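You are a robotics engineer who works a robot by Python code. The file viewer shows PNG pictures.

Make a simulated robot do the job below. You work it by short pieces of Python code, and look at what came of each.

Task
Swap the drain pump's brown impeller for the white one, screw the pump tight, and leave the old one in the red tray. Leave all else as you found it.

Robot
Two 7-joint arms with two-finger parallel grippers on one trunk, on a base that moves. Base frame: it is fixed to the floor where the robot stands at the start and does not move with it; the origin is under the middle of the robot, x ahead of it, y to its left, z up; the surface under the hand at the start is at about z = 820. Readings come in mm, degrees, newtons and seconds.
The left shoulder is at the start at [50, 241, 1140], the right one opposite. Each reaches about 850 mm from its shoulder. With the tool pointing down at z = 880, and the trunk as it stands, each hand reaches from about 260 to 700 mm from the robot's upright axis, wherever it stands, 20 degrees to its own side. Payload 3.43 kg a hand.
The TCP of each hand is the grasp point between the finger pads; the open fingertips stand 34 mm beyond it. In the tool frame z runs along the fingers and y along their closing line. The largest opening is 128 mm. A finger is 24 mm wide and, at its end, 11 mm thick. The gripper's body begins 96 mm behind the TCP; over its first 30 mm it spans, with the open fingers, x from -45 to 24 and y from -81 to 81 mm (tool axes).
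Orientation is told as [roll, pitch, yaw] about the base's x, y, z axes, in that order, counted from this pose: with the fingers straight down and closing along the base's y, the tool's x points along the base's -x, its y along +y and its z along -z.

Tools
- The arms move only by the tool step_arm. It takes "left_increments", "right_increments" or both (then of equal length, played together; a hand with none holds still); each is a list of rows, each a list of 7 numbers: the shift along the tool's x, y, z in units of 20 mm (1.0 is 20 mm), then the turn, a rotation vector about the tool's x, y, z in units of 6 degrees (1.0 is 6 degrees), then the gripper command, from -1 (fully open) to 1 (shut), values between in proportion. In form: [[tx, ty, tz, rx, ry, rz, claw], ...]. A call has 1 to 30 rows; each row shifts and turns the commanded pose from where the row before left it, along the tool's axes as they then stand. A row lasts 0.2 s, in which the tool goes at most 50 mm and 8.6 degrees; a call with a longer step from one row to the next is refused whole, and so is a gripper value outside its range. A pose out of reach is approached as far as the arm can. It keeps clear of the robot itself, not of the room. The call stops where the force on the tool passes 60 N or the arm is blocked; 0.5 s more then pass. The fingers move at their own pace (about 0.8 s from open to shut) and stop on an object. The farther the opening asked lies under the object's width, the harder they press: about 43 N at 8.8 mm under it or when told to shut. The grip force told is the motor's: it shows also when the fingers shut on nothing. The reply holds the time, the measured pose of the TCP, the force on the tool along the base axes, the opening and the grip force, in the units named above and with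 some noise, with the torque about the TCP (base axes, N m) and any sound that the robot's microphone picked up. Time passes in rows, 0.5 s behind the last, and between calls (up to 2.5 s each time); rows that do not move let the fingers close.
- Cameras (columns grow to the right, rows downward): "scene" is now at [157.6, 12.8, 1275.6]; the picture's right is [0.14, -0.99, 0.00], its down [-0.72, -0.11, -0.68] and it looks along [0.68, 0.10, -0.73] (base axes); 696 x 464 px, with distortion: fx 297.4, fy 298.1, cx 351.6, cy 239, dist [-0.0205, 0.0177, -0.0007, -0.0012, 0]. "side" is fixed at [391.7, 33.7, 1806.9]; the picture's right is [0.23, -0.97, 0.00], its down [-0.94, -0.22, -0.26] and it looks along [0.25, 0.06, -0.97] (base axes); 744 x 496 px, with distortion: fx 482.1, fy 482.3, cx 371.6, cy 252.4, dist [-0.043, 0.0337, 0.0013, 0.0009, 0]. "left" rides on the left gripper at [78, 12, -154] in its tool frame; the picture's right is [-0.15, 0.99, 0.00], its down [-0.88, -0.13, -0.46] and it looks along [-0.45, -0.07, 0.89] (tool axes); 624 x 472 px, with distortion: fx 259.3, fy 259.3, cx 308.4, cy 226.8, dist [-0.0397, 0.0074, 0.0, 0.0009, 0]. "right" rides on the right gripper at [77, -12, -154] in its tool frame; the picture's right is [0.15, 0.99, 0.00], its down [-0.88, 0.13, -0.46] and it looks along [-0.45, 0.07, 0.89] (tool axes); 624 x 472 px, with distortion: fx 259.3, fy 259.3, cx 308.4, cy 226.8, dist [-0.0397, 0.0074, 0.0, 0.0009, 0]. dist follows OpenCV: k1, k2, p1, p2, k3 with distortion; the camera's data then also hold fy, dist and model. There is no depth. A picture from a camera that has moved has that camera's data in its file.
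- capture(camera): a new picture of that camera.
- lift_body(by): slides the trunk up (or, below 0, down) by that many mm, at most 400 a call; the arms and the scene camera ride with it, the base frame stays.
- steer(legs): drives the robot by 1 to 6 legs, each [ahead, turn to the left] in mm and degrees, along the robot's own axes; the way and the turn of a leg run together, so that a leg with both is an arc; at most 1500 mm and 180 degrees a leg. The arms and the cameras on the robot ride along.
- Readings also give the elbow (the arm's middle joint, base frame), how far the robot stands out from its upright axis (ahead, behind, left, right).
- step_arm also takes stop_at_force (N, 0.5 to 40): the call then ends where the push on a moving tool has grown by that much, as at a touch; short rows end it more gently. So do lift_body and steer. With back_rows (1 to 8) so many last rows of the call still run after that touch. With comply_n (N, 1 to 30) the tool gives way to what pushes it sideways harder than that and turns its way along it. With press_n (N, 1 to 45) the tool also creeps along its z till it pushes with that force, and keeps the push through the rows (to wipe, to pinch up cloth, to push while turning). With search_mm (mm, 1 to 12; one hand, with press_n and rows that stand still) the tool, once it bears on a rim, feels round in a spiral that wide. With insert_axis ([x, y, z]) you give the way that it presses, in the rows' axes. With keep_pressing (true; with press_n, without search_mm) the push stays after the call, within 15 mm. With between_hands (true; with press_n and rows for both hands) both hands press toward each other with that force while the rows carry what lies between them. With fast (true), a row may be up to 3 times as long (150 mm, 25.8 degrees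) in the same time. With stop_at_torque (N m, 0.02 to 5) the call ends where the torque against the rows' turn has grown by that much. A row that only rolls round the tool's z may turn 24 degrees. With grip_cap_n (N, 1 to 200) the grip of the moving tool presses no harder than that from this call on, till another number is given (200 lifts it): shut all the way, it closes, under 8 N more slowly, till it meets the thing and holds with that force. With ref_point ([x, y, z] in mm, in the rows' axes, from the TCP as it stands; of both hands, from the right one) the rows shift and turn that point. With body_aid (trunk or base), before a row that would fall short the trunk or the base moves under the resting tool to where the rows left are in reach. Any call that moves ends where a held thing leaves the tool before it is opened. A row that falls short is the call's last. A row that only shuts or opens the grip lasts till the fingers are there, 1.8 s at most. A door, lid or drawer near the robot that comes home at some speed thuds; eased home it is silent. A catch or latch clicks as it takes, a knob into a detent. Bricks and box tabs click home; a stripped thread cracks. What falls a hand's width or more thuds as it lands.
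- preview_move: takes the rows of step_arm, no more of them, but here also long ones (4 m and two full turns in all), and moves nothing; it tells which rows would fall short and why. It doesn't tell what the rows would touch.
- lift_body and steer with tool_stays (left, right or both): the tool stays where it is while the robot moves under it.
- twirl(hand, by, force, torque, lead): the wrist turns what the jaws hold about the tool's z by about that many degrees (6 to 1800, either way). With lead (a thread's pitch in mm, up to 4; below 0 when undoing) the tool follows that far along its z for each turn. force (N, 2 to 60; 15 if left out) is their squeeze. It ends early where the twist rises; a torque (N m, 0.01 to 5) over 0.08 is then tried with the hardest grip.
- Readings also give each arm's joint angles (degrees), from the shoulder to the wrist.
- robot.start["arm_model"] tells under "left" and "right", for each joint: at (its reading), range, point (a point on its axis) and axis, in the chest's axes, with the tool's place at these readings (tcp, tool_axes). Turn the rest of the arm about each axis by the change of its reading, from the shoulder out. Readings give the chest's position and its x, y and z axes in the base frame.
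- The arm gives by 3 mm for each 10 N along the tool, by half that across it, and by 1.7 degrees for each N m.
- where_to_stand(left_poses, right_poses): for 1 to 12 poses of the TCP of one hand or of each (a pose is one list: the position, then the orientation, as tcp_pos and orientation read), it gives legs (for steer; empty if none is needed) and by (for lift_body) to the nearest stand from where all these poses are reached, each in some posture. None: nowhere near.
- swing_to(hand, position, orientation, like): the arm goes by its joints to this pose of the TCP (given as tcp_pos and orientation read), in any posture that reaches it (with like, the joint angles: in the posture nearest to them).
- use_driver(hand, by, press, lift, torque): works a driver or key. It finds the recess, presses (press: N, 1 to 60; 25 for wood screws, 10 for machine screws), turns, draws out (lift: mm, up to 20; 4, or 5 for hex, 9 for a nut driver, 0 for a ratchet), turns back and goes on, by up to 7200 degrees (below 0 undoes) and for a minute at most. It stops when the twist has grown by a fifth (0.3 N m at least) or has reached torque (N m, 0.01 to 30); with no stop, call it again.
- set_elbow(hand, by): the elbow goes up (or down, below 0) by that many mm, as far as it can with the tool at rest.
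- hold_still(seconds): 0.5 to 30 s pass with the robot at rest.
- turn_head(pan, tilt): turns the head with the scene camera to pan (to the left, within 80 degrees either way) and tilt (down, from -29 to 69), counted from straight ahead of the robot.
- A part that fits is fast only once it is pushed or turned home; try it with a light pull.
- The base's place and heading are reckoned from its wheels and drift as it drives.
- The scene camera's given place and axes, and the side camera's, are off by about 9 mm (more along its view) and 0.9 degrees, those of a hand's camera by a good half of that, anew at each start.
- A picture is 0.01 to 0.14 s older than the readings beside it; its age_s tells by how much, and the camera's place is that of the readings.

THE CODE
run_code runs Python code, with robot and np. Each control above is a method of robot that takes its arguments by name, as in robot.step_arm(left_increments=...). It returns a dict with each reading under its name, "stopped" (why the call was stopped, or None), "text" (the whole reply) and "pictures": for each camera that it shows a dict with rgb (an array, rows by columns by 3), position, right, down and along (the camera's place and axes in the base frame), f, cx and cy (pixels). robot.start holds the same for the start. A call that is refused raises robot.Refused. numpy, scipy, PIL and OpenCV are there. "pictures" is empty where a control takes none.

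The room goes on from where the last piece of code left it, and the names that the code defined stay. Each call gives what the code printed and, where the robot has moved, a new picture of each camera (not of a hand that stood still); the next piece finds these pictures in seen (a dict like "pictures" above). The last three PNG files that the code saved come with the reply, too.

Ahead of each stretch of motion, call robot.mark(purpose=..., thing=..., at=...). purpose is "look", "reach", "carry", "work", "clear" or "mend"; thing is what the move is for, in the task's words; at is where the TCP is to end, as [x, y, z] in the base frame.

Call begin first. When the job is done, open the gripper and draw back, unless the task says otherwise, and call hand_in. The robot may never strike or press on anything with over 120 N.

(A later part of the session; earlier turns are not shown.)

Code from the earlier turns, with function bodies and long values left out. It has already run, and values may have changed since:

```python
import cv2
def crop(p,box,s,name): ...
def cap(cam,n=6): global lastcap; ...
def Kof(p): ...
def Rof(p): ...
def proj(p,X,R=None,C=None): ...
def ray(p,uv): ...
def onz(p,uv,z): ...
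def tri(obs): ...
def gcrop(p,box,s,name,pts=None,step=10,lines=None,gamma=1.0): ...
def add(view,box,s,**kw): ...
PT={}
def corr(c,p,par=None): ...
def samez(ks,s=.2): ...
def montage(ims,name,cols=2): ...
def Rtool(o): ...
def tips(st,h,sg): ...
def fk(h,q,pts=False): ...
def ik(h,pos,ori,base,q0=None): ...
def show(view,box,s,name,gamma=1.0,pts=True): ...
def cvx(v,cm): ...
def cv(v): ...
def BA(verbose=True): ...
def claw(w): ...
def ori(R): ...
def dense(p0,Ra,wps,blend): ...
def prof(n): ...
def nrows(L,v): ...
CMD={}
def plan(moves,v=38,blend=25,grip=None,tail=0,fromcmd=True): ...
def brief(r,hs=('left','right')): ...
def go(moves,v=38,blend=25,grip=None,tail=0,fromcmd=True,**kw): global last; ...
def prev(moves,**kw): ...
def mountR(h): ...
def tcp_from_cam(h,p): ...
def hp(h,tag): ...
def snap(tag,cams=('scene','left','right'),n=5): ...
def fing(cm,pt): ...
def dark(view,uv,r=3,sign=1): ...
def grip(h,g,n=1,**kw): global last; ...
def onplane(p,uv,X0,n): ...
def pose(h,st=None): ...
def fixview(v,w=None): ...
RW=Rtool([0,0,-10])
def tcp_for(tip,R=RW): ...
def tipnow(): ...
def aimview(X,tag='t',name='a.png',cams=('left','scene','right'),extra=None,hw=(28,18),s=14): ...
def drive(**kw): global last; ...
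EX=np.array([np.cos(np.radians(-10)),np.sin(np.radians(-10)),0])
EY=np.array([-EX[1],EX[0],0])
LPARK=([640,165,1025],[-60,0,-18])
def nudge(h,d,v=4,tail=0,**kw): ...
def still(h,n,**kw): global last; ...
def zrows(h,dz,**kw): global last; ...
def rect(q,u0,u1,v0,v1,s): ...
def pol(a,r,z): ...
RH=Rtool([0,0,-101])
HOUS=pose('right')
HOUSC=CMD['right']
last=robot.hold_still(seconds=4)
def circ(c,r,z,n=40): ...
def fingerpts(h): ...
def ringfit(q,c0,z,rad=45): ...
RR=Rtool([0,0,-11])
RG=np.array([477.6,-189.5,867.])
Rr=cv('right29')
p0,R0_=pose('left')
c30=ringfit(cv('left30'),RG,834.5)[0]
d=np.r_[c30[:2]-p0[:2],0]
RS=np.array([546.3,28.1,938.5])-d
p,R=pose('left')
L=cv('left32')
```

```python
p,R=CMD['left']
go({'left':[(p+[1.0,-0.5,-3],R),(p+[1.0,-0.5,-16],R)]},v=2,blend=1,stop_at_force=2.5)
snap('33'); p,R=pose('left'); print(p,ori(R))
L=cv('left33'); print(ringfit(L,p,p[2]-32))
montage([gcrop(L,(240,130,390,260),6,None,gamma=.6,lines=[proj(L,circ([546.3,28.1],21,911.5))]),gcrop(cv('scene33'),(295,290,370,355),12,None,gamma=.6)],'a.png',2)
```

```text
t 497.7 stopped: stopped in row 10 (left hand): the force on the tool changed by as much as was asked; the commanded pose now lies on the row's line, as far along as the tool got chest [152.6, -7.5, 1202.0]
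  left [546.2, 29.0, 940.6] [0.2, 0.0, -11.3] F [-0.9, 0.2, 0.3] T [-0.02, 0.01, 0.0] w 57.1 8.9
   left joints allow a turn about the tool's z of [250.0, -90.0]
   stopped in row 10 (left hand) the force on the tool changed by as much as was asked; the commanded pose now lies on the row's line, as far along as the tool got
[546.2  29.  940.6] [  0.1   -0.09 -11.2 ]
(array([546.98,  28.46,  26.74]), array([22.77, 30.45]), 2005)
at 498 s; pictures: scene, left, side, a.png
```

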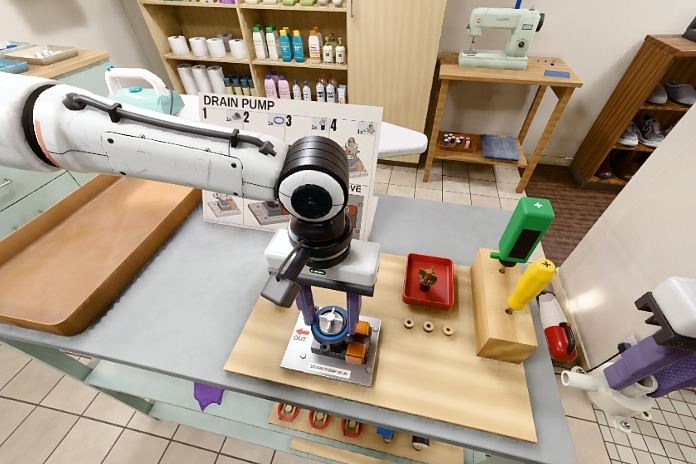

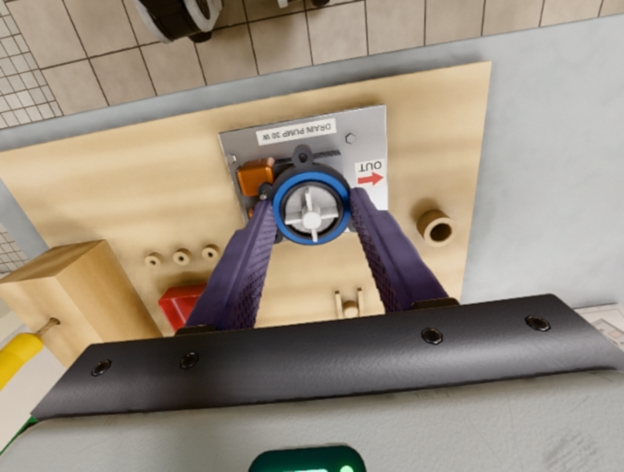

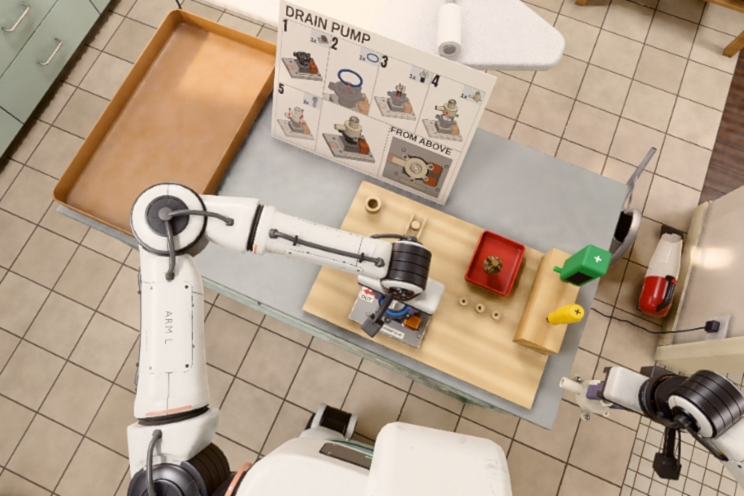

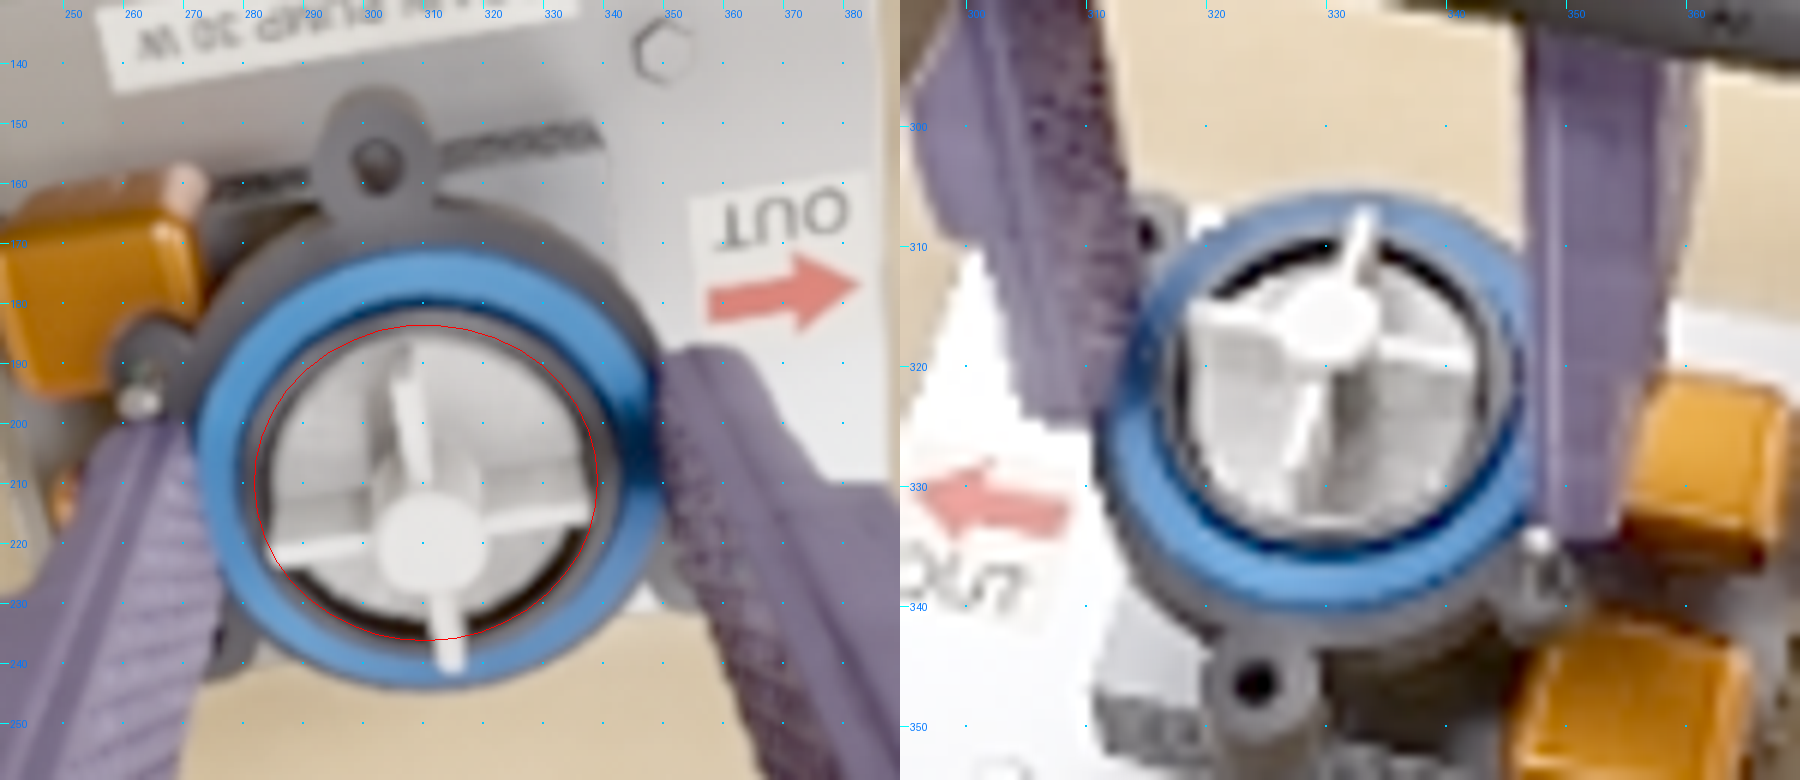

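```python
robot.mark(purpose="clear",thing="seal",at=LPARK[0])
grip('left',claw(65))
snap('34',('left',))
p,R=pose('left'); CMD['left']=(p,R)
go({'left':[(p+[0,0,52],RR),LPARK]},v=32,blend=14)
snap('35')
L=cv('left34'); print(ringfit(L,p,906.5))
montage([gcrop(L,(240,130,390,260),6,None,gamma=.6),gcrop(cv('scene35'),(295,290,370,355),12,None,gamma=.6),gcrop(cv('left35'),(280,72,370,150),10,None,gamma=.6),gcrop(cv('right35'),(549,230,624,295),12,None,gamma=.6)],'a.png',2)
```

```text
t 498.5 stopped: None chest [152.7, -7.5, 1202.1]
  left [546.2, 29.0, 940.6] [0.2, 0.0, -11.3] F [-0.6, 0.6, 0.1] T [0.01, 0.03, 0.05] w 64.9 0.1
   left_mean force [0.06, 0.16, 0.08]
   right_mean force [-0.27, -0.01, -0.77]
   left joints allow a turn about the tool's z of [250.0, -90.0]
t 501.7 stopped: None chest [152.7, -7.5, 1202.3]
  left [641.3, 165.2, 1024.5] [-60.1, -0.1, -17.9] F [-0.3, 0.5, -0.1] T [-0.01, 0.0, -0.01] w 64.9 0.0
   left joints allow a turn about the tool's z of [180.0, -180.0]
(array([547.87,  28.14,  27.1 ]), array([23.04, 30.8 ]), 2080)
at 502 s; pictures: scene, left, side, a.png
```

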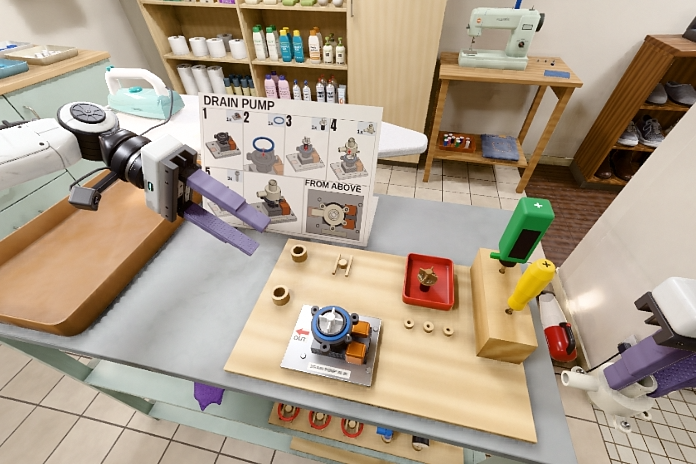

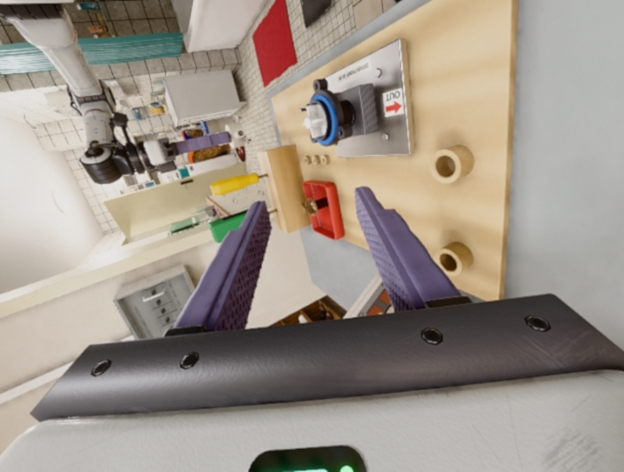

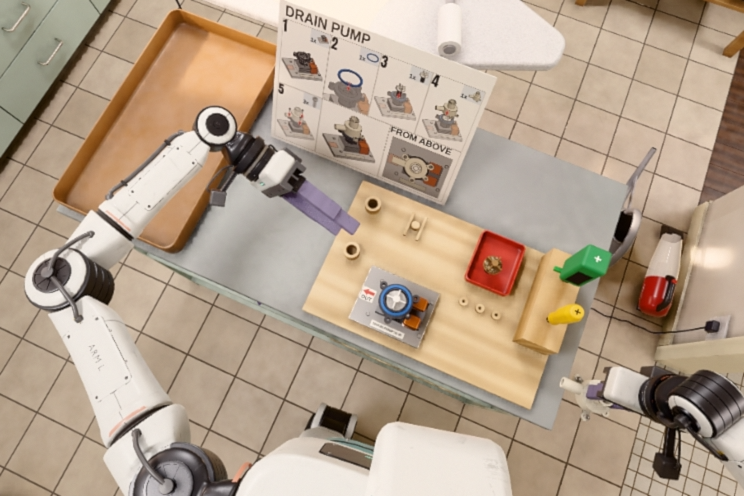

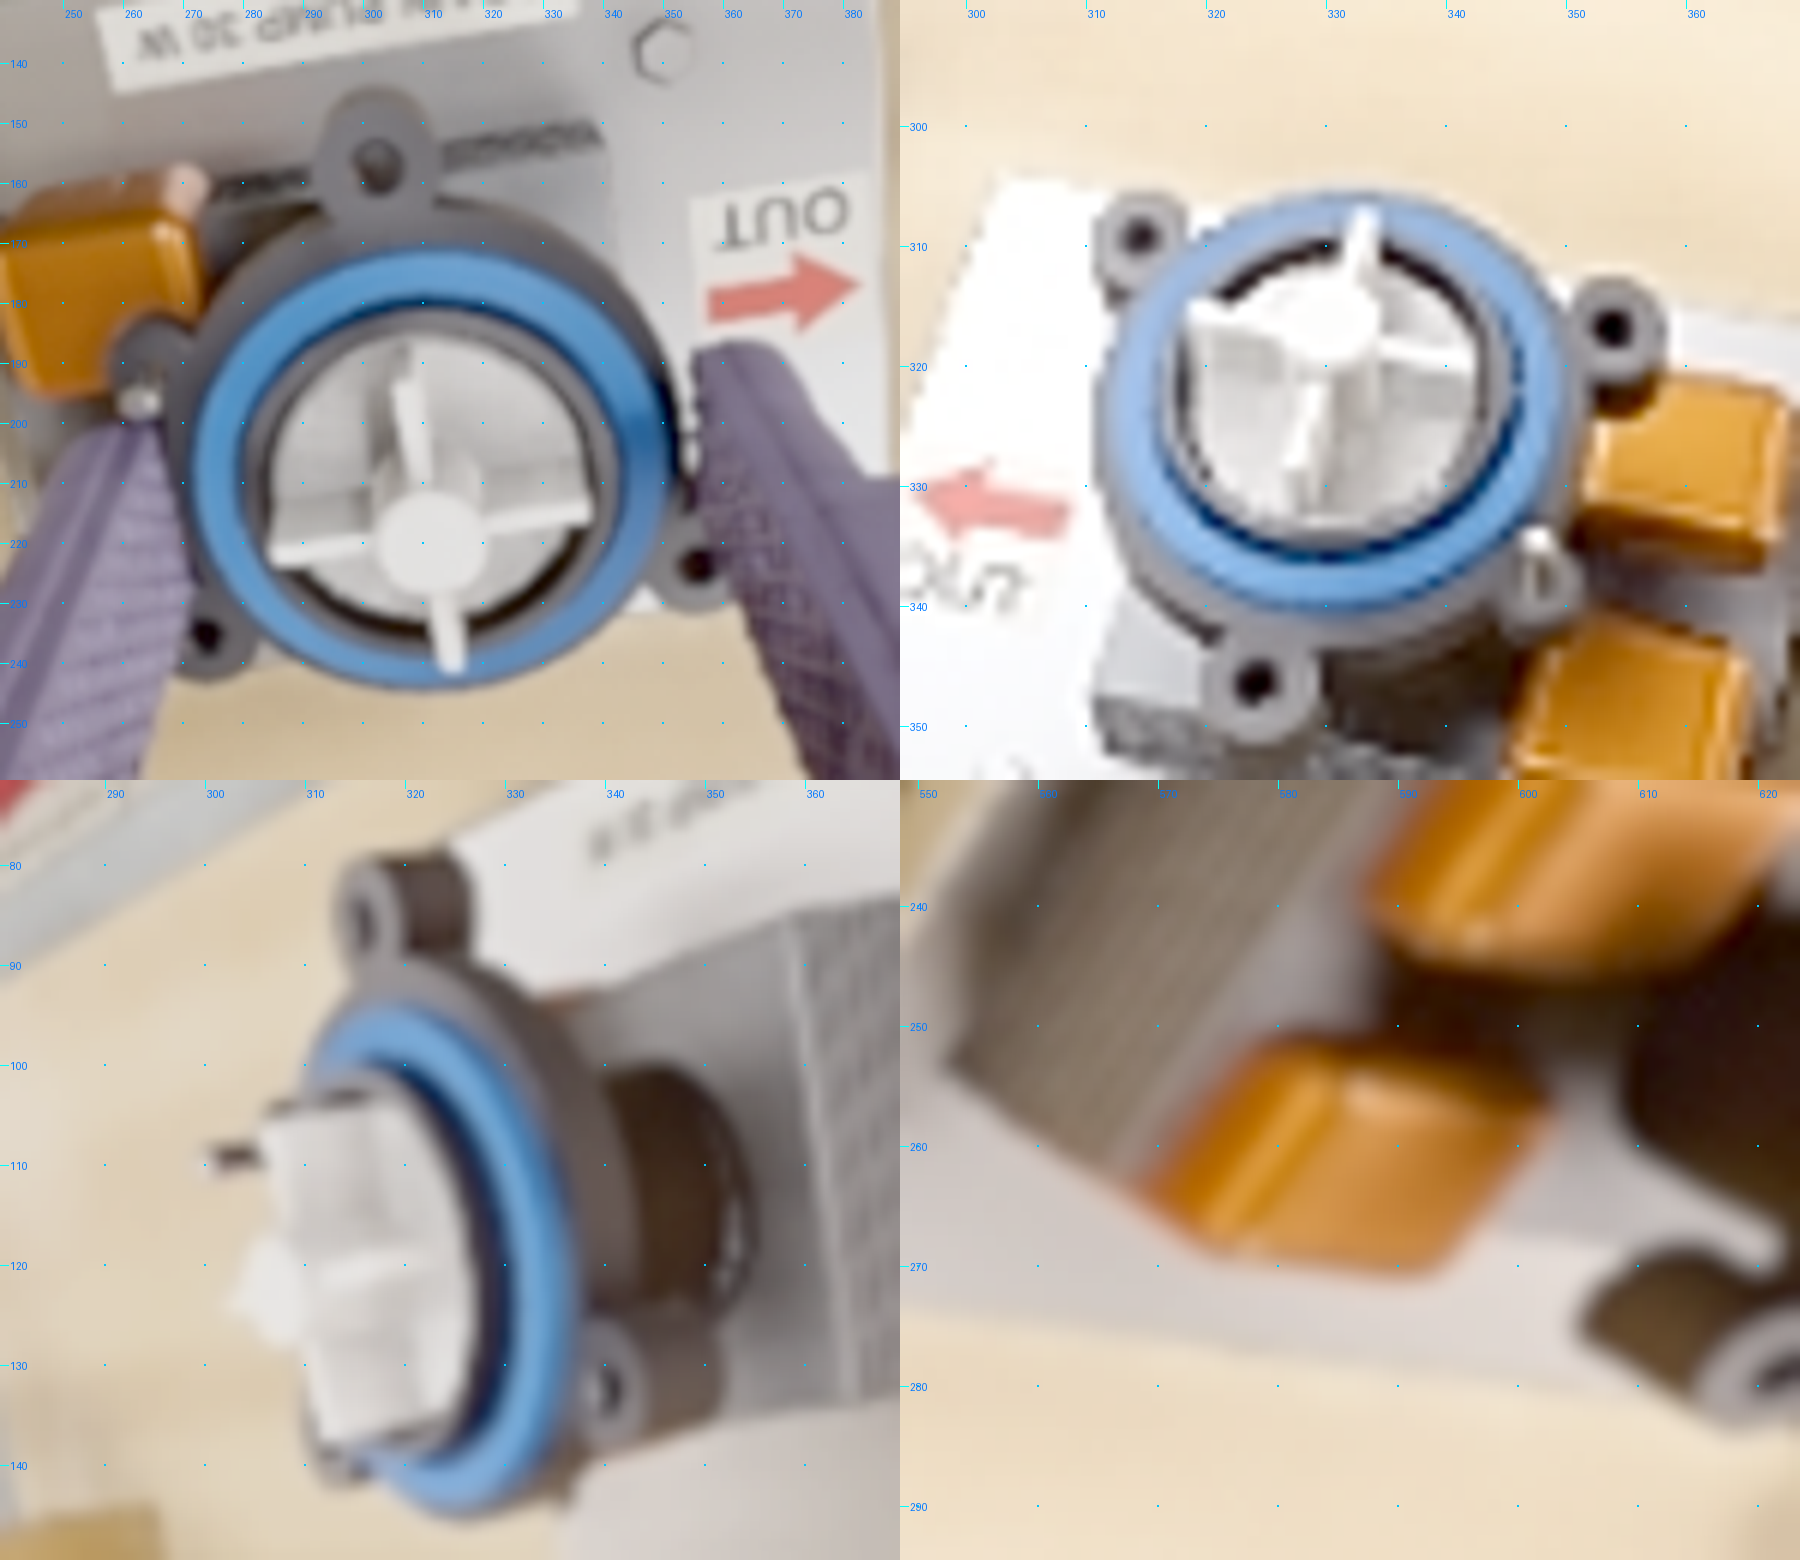

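```python
p,R=CMD['right']; HC=HOUSC[0]
robot.mark(purpose="carry",thing="pump housing back onto the pump",at=[float(x) for x in HOUS[0]])
go({'right':[([480,-170,1020],R),(HC+[-8,-25,56],R),(HC+[0,0,54],R),(HC+[0,0,40],R)]},v=26,blend=10)
p,R2=pose('right'); print(p,ori(R2))
def ortho(q,z=845.4,s=4):
    a,b=np.meshgrid(np.arange(-68,60,1/s),np.arange(-82,82,1/s)); X=np.array([546.3,27.6,z])+a.reshape(-1,1)*EX+b.reshape(-1,1)*EY
    m=proj(q,X).reshape(*a.shape,2).astype(np.float32); return cv2.remap(q['rgb'],m[...,0],m[...,1],cv2.INTER_CUBIC),a,b
def plateshift(q,q0):
    I,a,b=ortho(q); J,_,_=ortho(q0); out=[]
    for (a0,a1,b0,b1) in [(-57,-39,10,42),(-57,-39,-42,-12),(-20,6,45,72)]:
        m=(a>=a0)&(a<a1)&(b>=b0)&(b<b1); r,c=np.nonzero(m); r0,r1,c0,c1=r.min(),r.max(),c.min(),c.max()
        f=lambda x:(lambda g:cv2.GaussianBlur(g,(0,0),2)-cv2.GaussianBlur(g,(0,0),9))(x[...,1].astype(np.float32))
        res=cv2.matchTemplate(f(I)[r0-20:r1+20,c0-20:c1+20],f(J)[r0:r1,c0:c1],cv2.TM_CCOEFF_NORMED); _,mx,_,loc=cv2.minMaxLoc(res)
        out.append([*(((loc[0]-20)*EX+(loc[1]-20)*EY)/4)[:2],mx])
    return np.array(out)
def housoff(tag):
    sh=plateshift(cv('right'+tag),cv('right14')); t,R=hp('right',tag); t0,R0_=hp('right','14'); k=np.array([0,0,75.])
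    print('plate shifts',sh.ravel(),'dori',ori(R)-ori(R0_)); return (t+R@k-t0-R0_@k)-np.r_[np.median(sh[:,:2],0),0]
snap('36',('right',)); off=housoff('36'); print(off)
p,R=CMD['right']
if np.linalg.norm(off[:2])<3:
    go({'right':[(p+[-off[0]*.7,-off[1]*.7,-24],R)]},v=7,tail=1)
snap('37'); off=housoff('37'); print(off)
montage([gcrop(cv('left'+t),(250,65,365,160),8,None,gamma=.7) for t in('15','37')]+[gcrop(cv('right'+t),(250,130,400,255),6,None,gamma=.7) for t in('15','37')],'a.png',2)
```

```text
t 505.6 stopped: None chest [152.9, -6.3, 1200.8]
  right [548.4, 28.0, 1022.2] [0.2, 0.1, -10.0] F [-1.1, 0.0, -1.6] T [0.0, -0.01, -0.03] w 28.1 25.0
   right joints allow a turn about the tool's z of [280.0, -80.0]
[ 548.4   28.  1022.2] [ 0.13  0.09 -9.91]
plate shifts [ 0.2  -0.29  0.97  0.2  -0.29  0.98  0.    0.    0.98] dori [0.02 0.06 0.15]
[ 1.32  0.73 40.1 ]
t 507.1 stopped: None chest [152.8, -6.2, 1200.9]
  right [548.4, 27.1, 997.7] [0.2, 0.1, -10.1] F [-0.7, -0.4, -0.4] T [-0.01, -0.03, -0.01] w 28.1 25.3
   right joints allow a turn about the tool's z of [260.0, -80.0]
plate shifts [ 1.77 -0.06  0.96  1.72 -0.3   0.99  1.72 -0.3   0.98] dori [ 0.11  0.01 -0.04]
[-0.11 -0.05 15.6 ]
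at 507 s; pictures: scene, right, side, a.png
```

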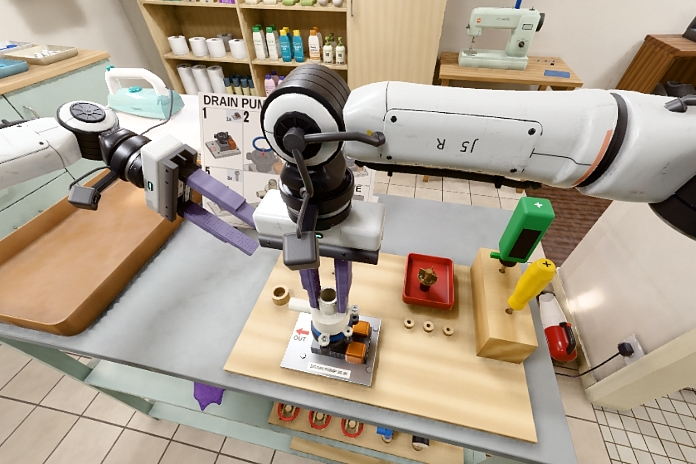

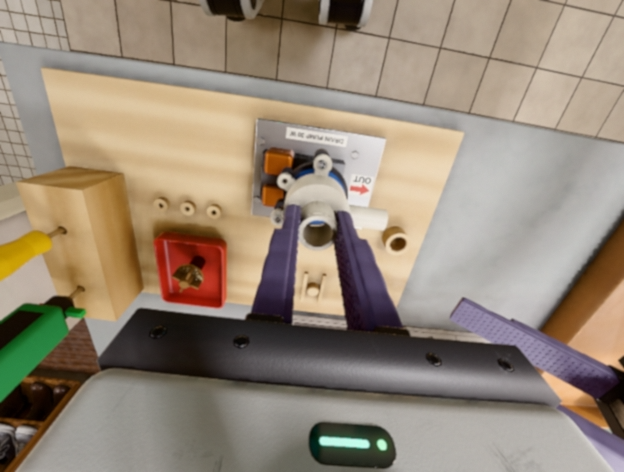

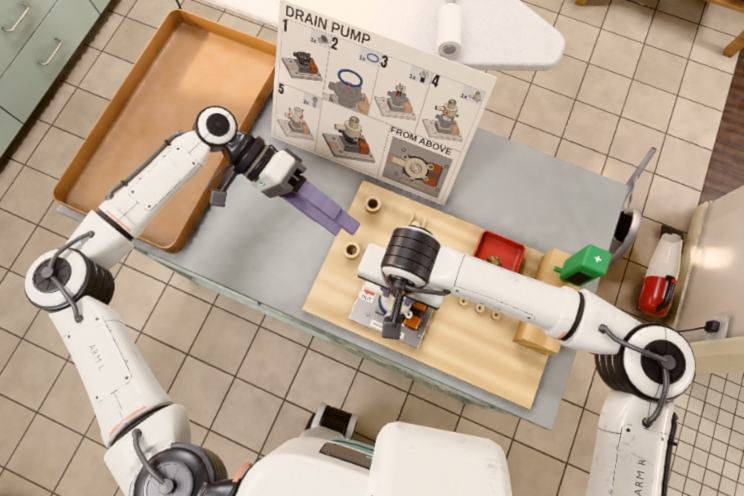

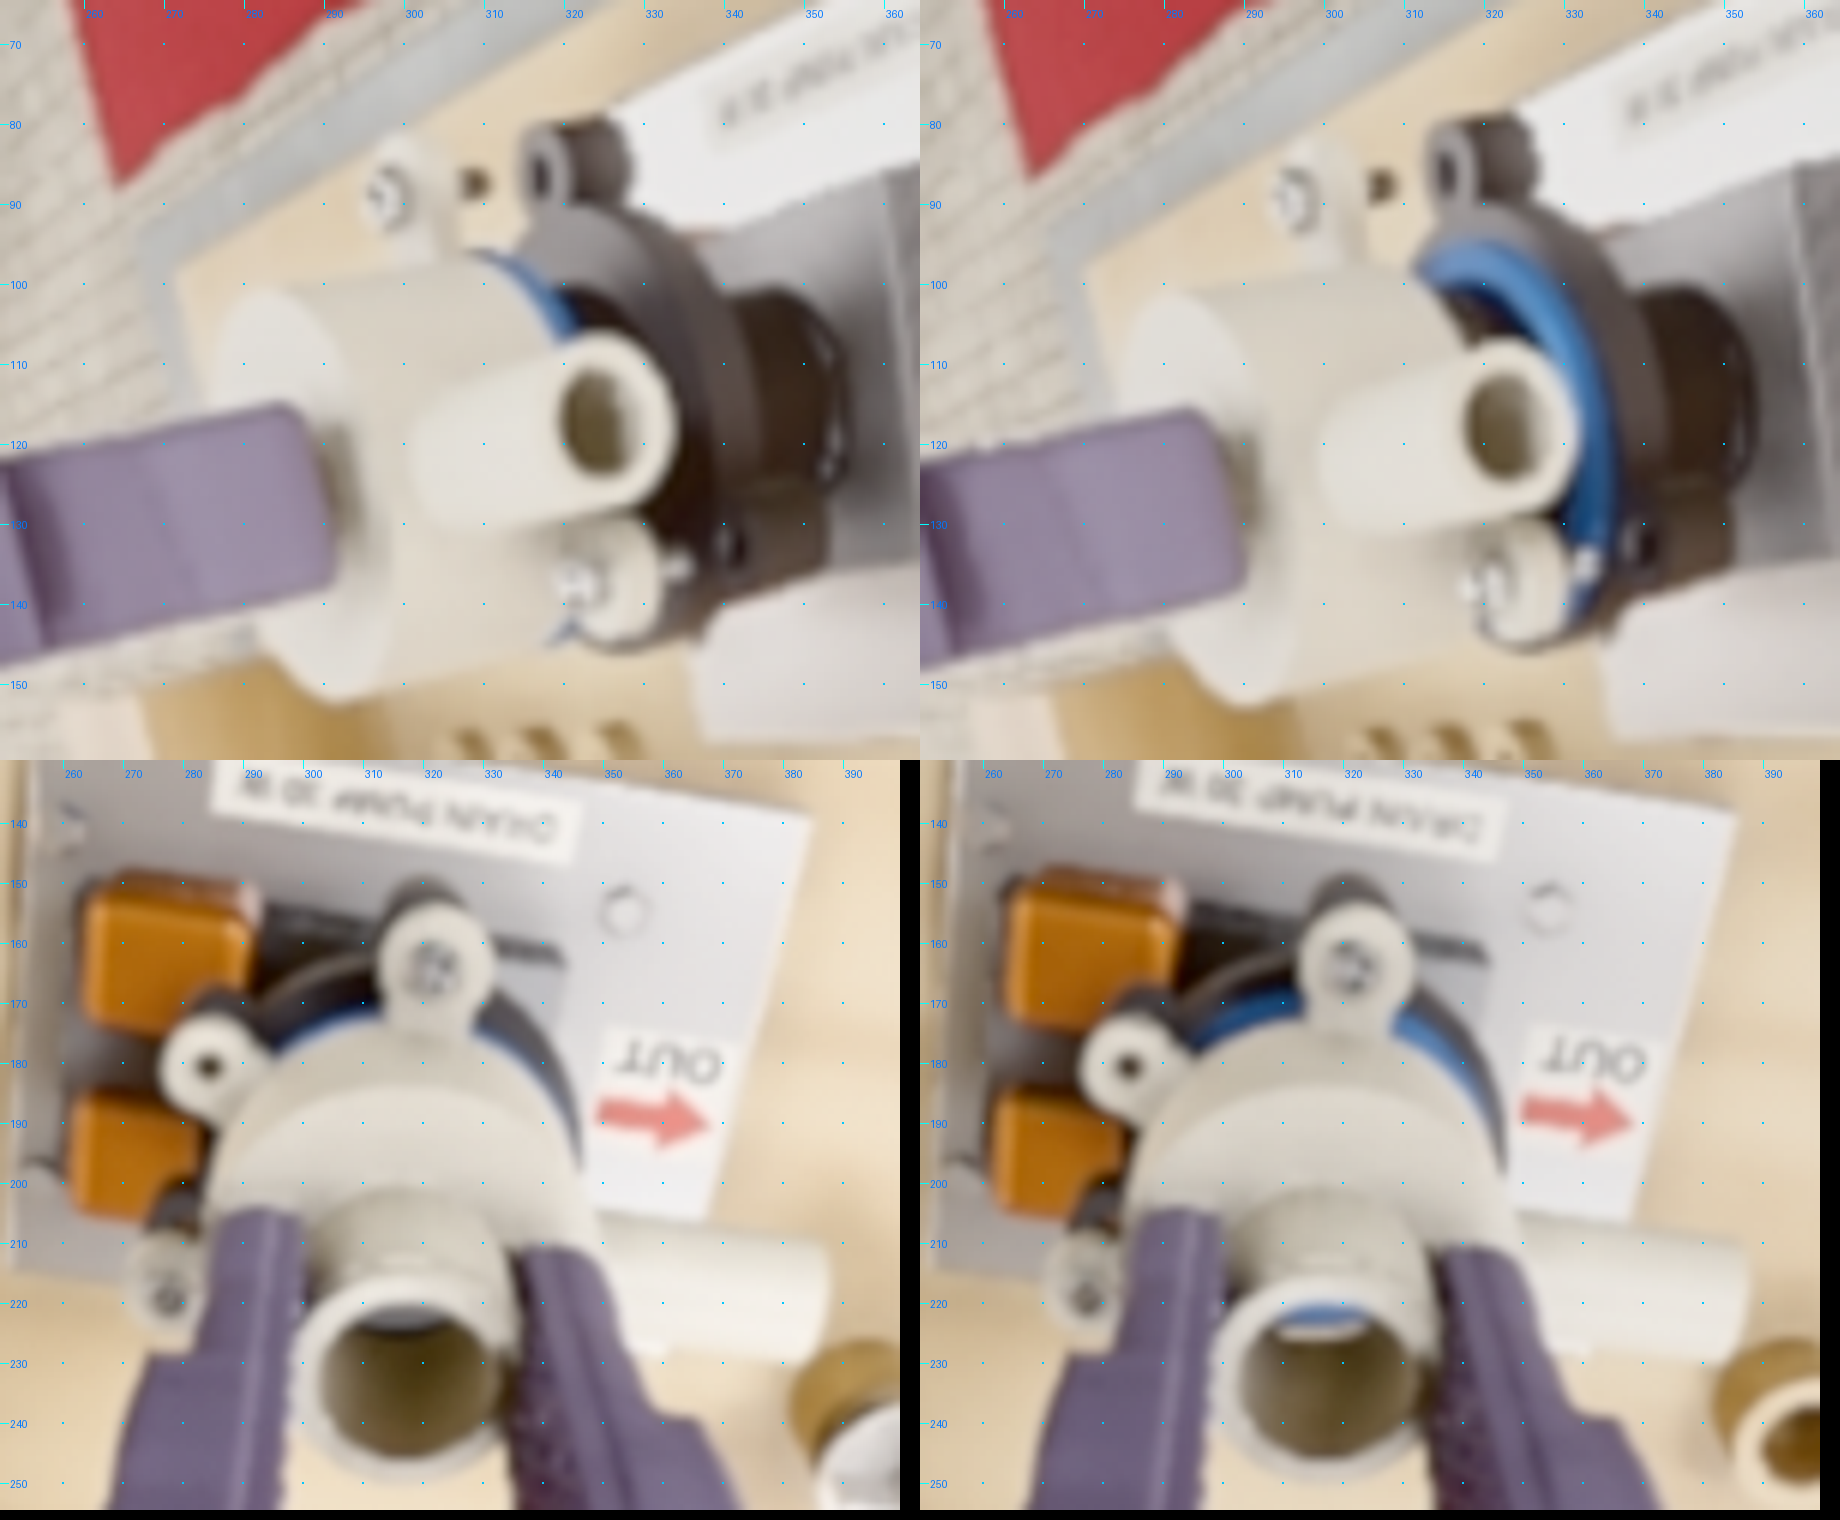

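```python
p,R=CMD['right']
go({'right':[(p+[0,0,-18.5],R)]},v=1.8,stop_at_force=5,tail=1)
snap('38'); off=housoff('38'); print(off)
montage([gcrop(cv('left'+t),(250,65,365,160),8,None,gamma=.7) for t in('14','38')]+[gcrop(cv('right'+t),(250,130,400,255),6,None,gamma=.7) for t in('14','38')],'a.png',2)
montage([gcrop(cv('scene'+t),(295,285,375,360),10,None,gamma=.9) for t in('14','38')],'b.png',2)
```

```text
t 510.3 stopped: stopped in row 13 (right hand): the force on the tool changed by as much as was asked; the commanded pose now lies on the row's line, as far along as the tool got chest [152.7, -6.2, 1200.8]
  right [546.7, 27.8, 981.4] [0.1, 0.1, -10.0] F [0.8, 0.9, 0.8] T [-0.03, -0.03, 0.04] w 28.1 25.8
   right joints allow a turn about the tool's z of [260.0, -80.0]
   stopped in row 13 (right hand) the force on the tool changed by as much as was asked; the commanded pose now lies on the row's line, as far along as the tool got
plate shifts [-0.25  0.04  0.98 -0.25  0.04  0.99 -0.49  0.09  0.99] dori [ 0.1  -0.05  0.1 ]
[ 0.23  0.27 -0.7 ]
at 510 s; pictures: scene, right, side, a.png, b.png
```

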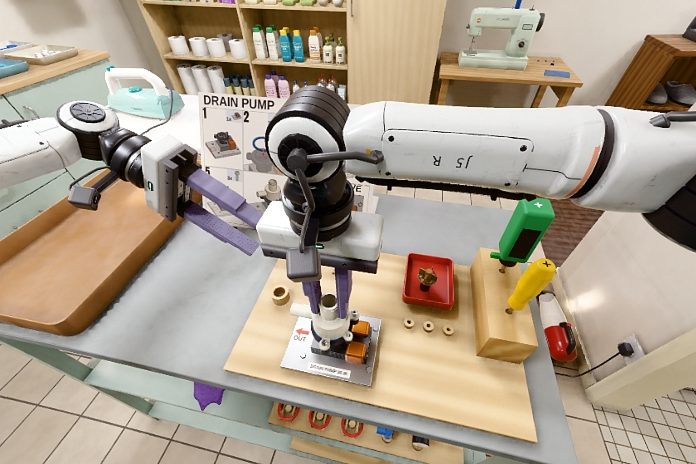

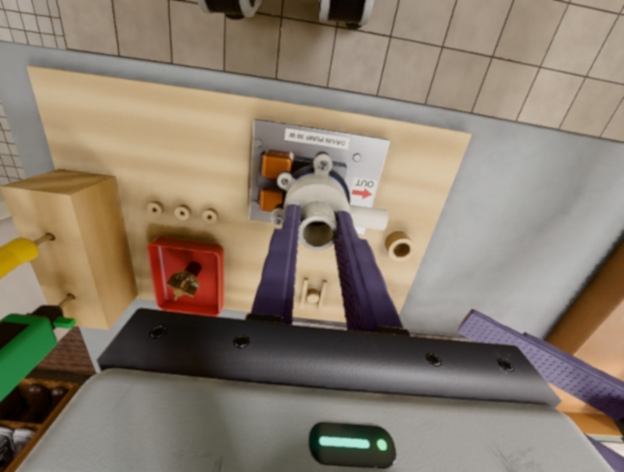

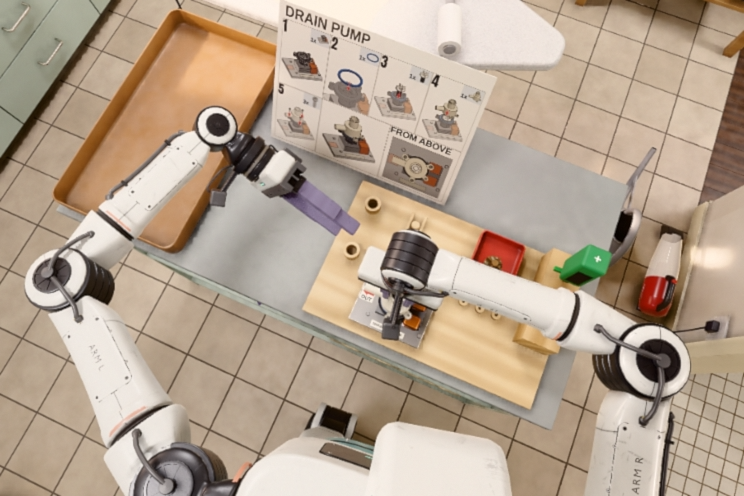

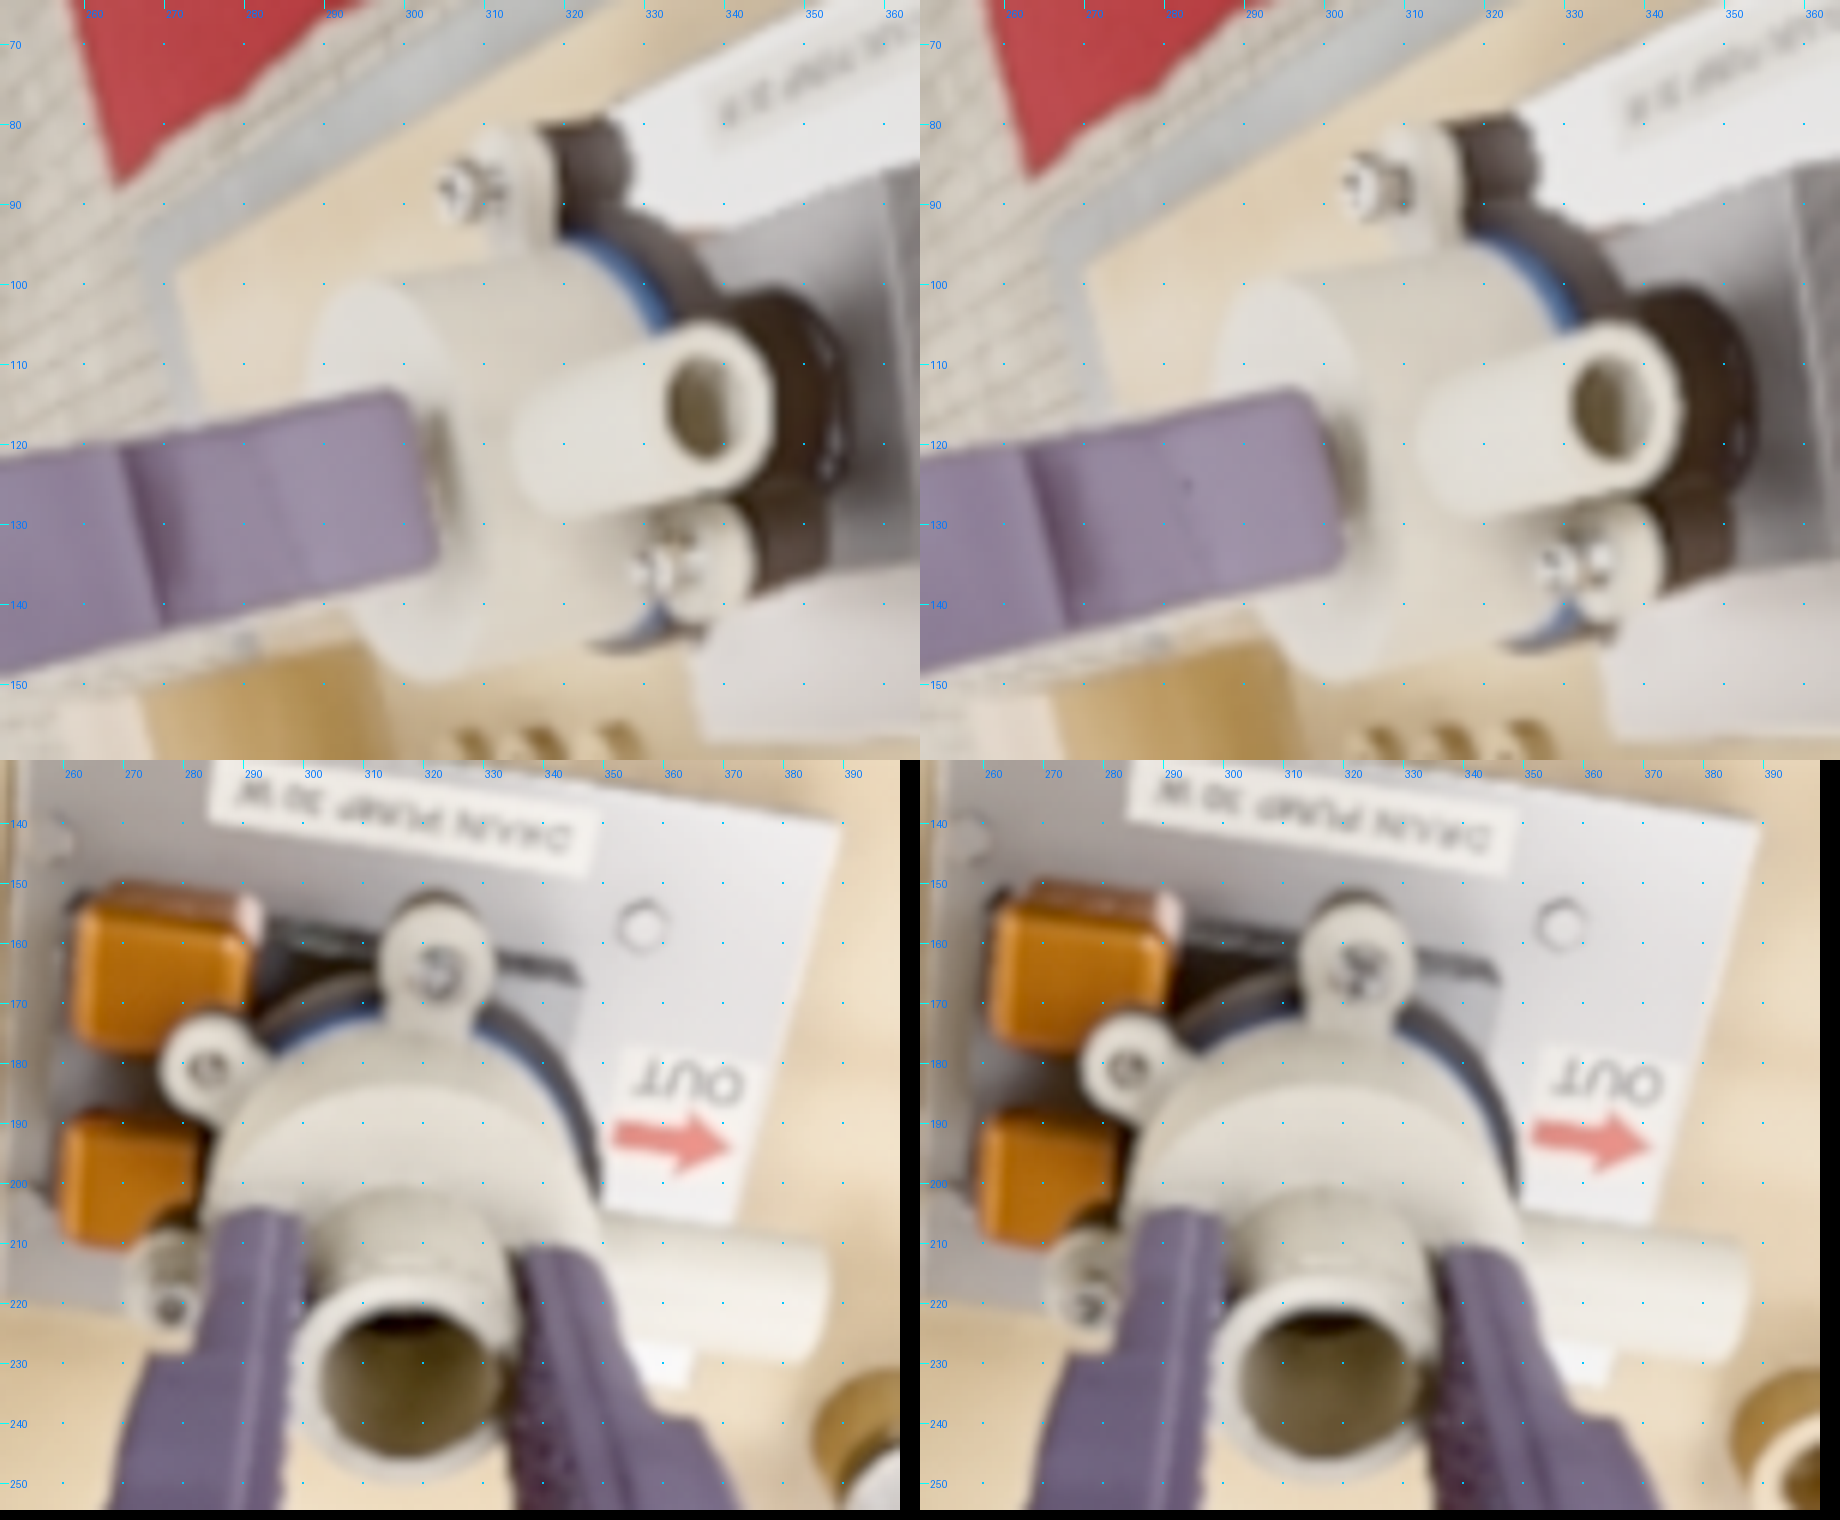

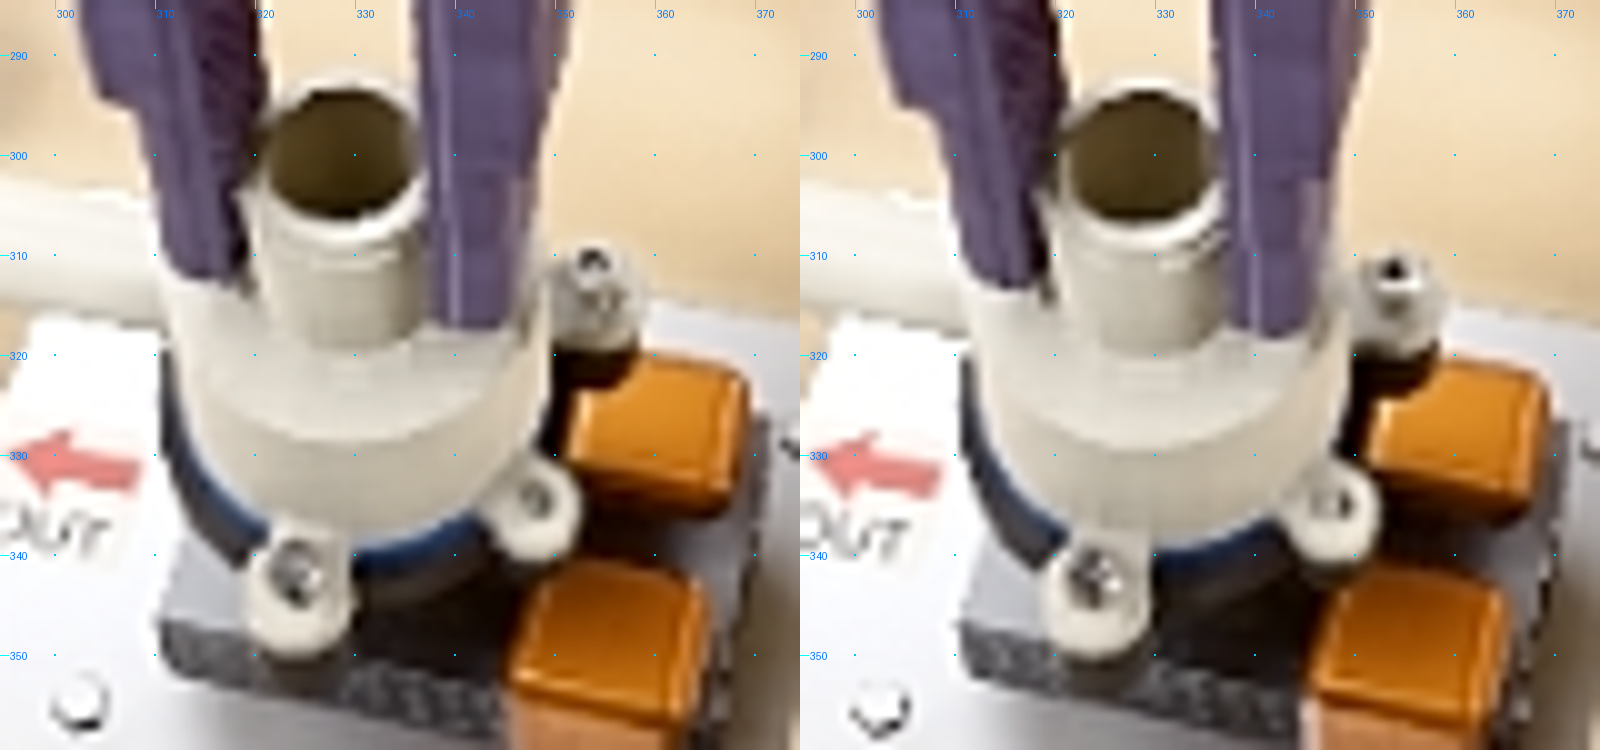

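```python
snap('39',('scene','side'))
def gxpos(a,b): return tri([(cv(v),dark(v,proj(cv(v),PT['gx'])[0],5.5,-1)) for v in (a,b)])
print(gxpos('scene39','side39'),gxpos('scene1','side0'))
robot.mark(purpose="clear",thing="pump housing",at=[546.5,27.7,1030])
grip('right',claw(62),grip_cap_n=200)
p,R=pose('right'); CMD['right']=(p+[-0.6,-1.2,-0.5],RW)
robot.mark(purpose="reach",thing="electric screwdriver",at=[660.3,-276.3,997])
go({'right':[([546,27,1035],RW),([610,-150,1108],Rtool([0,0,-72])),([660.3,-276.3,1110],RH),([660.3,-276.3,1095],RH)]},v=36,blend=14,tail=1)
snap('40',('right',)); L=cv('right40'); uv=dark('right40',proj(L,PT['gx'])[0],9,-1); print(uv,onz(L,uv,1058.4)); p,R=pose('right'); print(p,ori(R))
montage([gcrop(cv('right'+t),(250,130,400,260),6,None) for t in('2','40')],'a.png',2)
```

```text
(array([ 659.39, -272.31, 1058.05]), [array([-0., -0.]), array([0., 0.])]) (array([ 659.78, -277.12, 1057.74]), [array([-0., -0.]), array([0., 0.])])
t 511.0 stopped: None chest [152.8, -6.2, 1200.9]
  right [546.6, 27.8, 981.4] [0.1, 0.1, -10.0] F [1.5, 0.6, -0.5] T [-0.01, 0.01, 0.0] w 61.9 0.2
   left_mean force [-0.01, 0.16, -0.06]
   right_mean force [0.11, 0.11, 0.06]
   right joints allow a turn about the tool's z of [260.0, -80.0]
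t 514.8 stopped: None chest [152.8, -6.3, 1201.2]
  right [660.9, -276.9, 1093.7] [-0.3, 0.4, -101.3] F [0.1, -0.1, -0.4] T [0.01, 0.01, 0.01] w 61.9 0.0
   right joints allow a turn about the tool's z of [210.0, -130.0]
[314.26 215.31] [ 659.42 -272.4  1058.4 ]
[ 661.3  -276.52 1093.55] [  -0.35    0.32 -101.18]
at 515 s; pictures: scene, right, side, a.png
```

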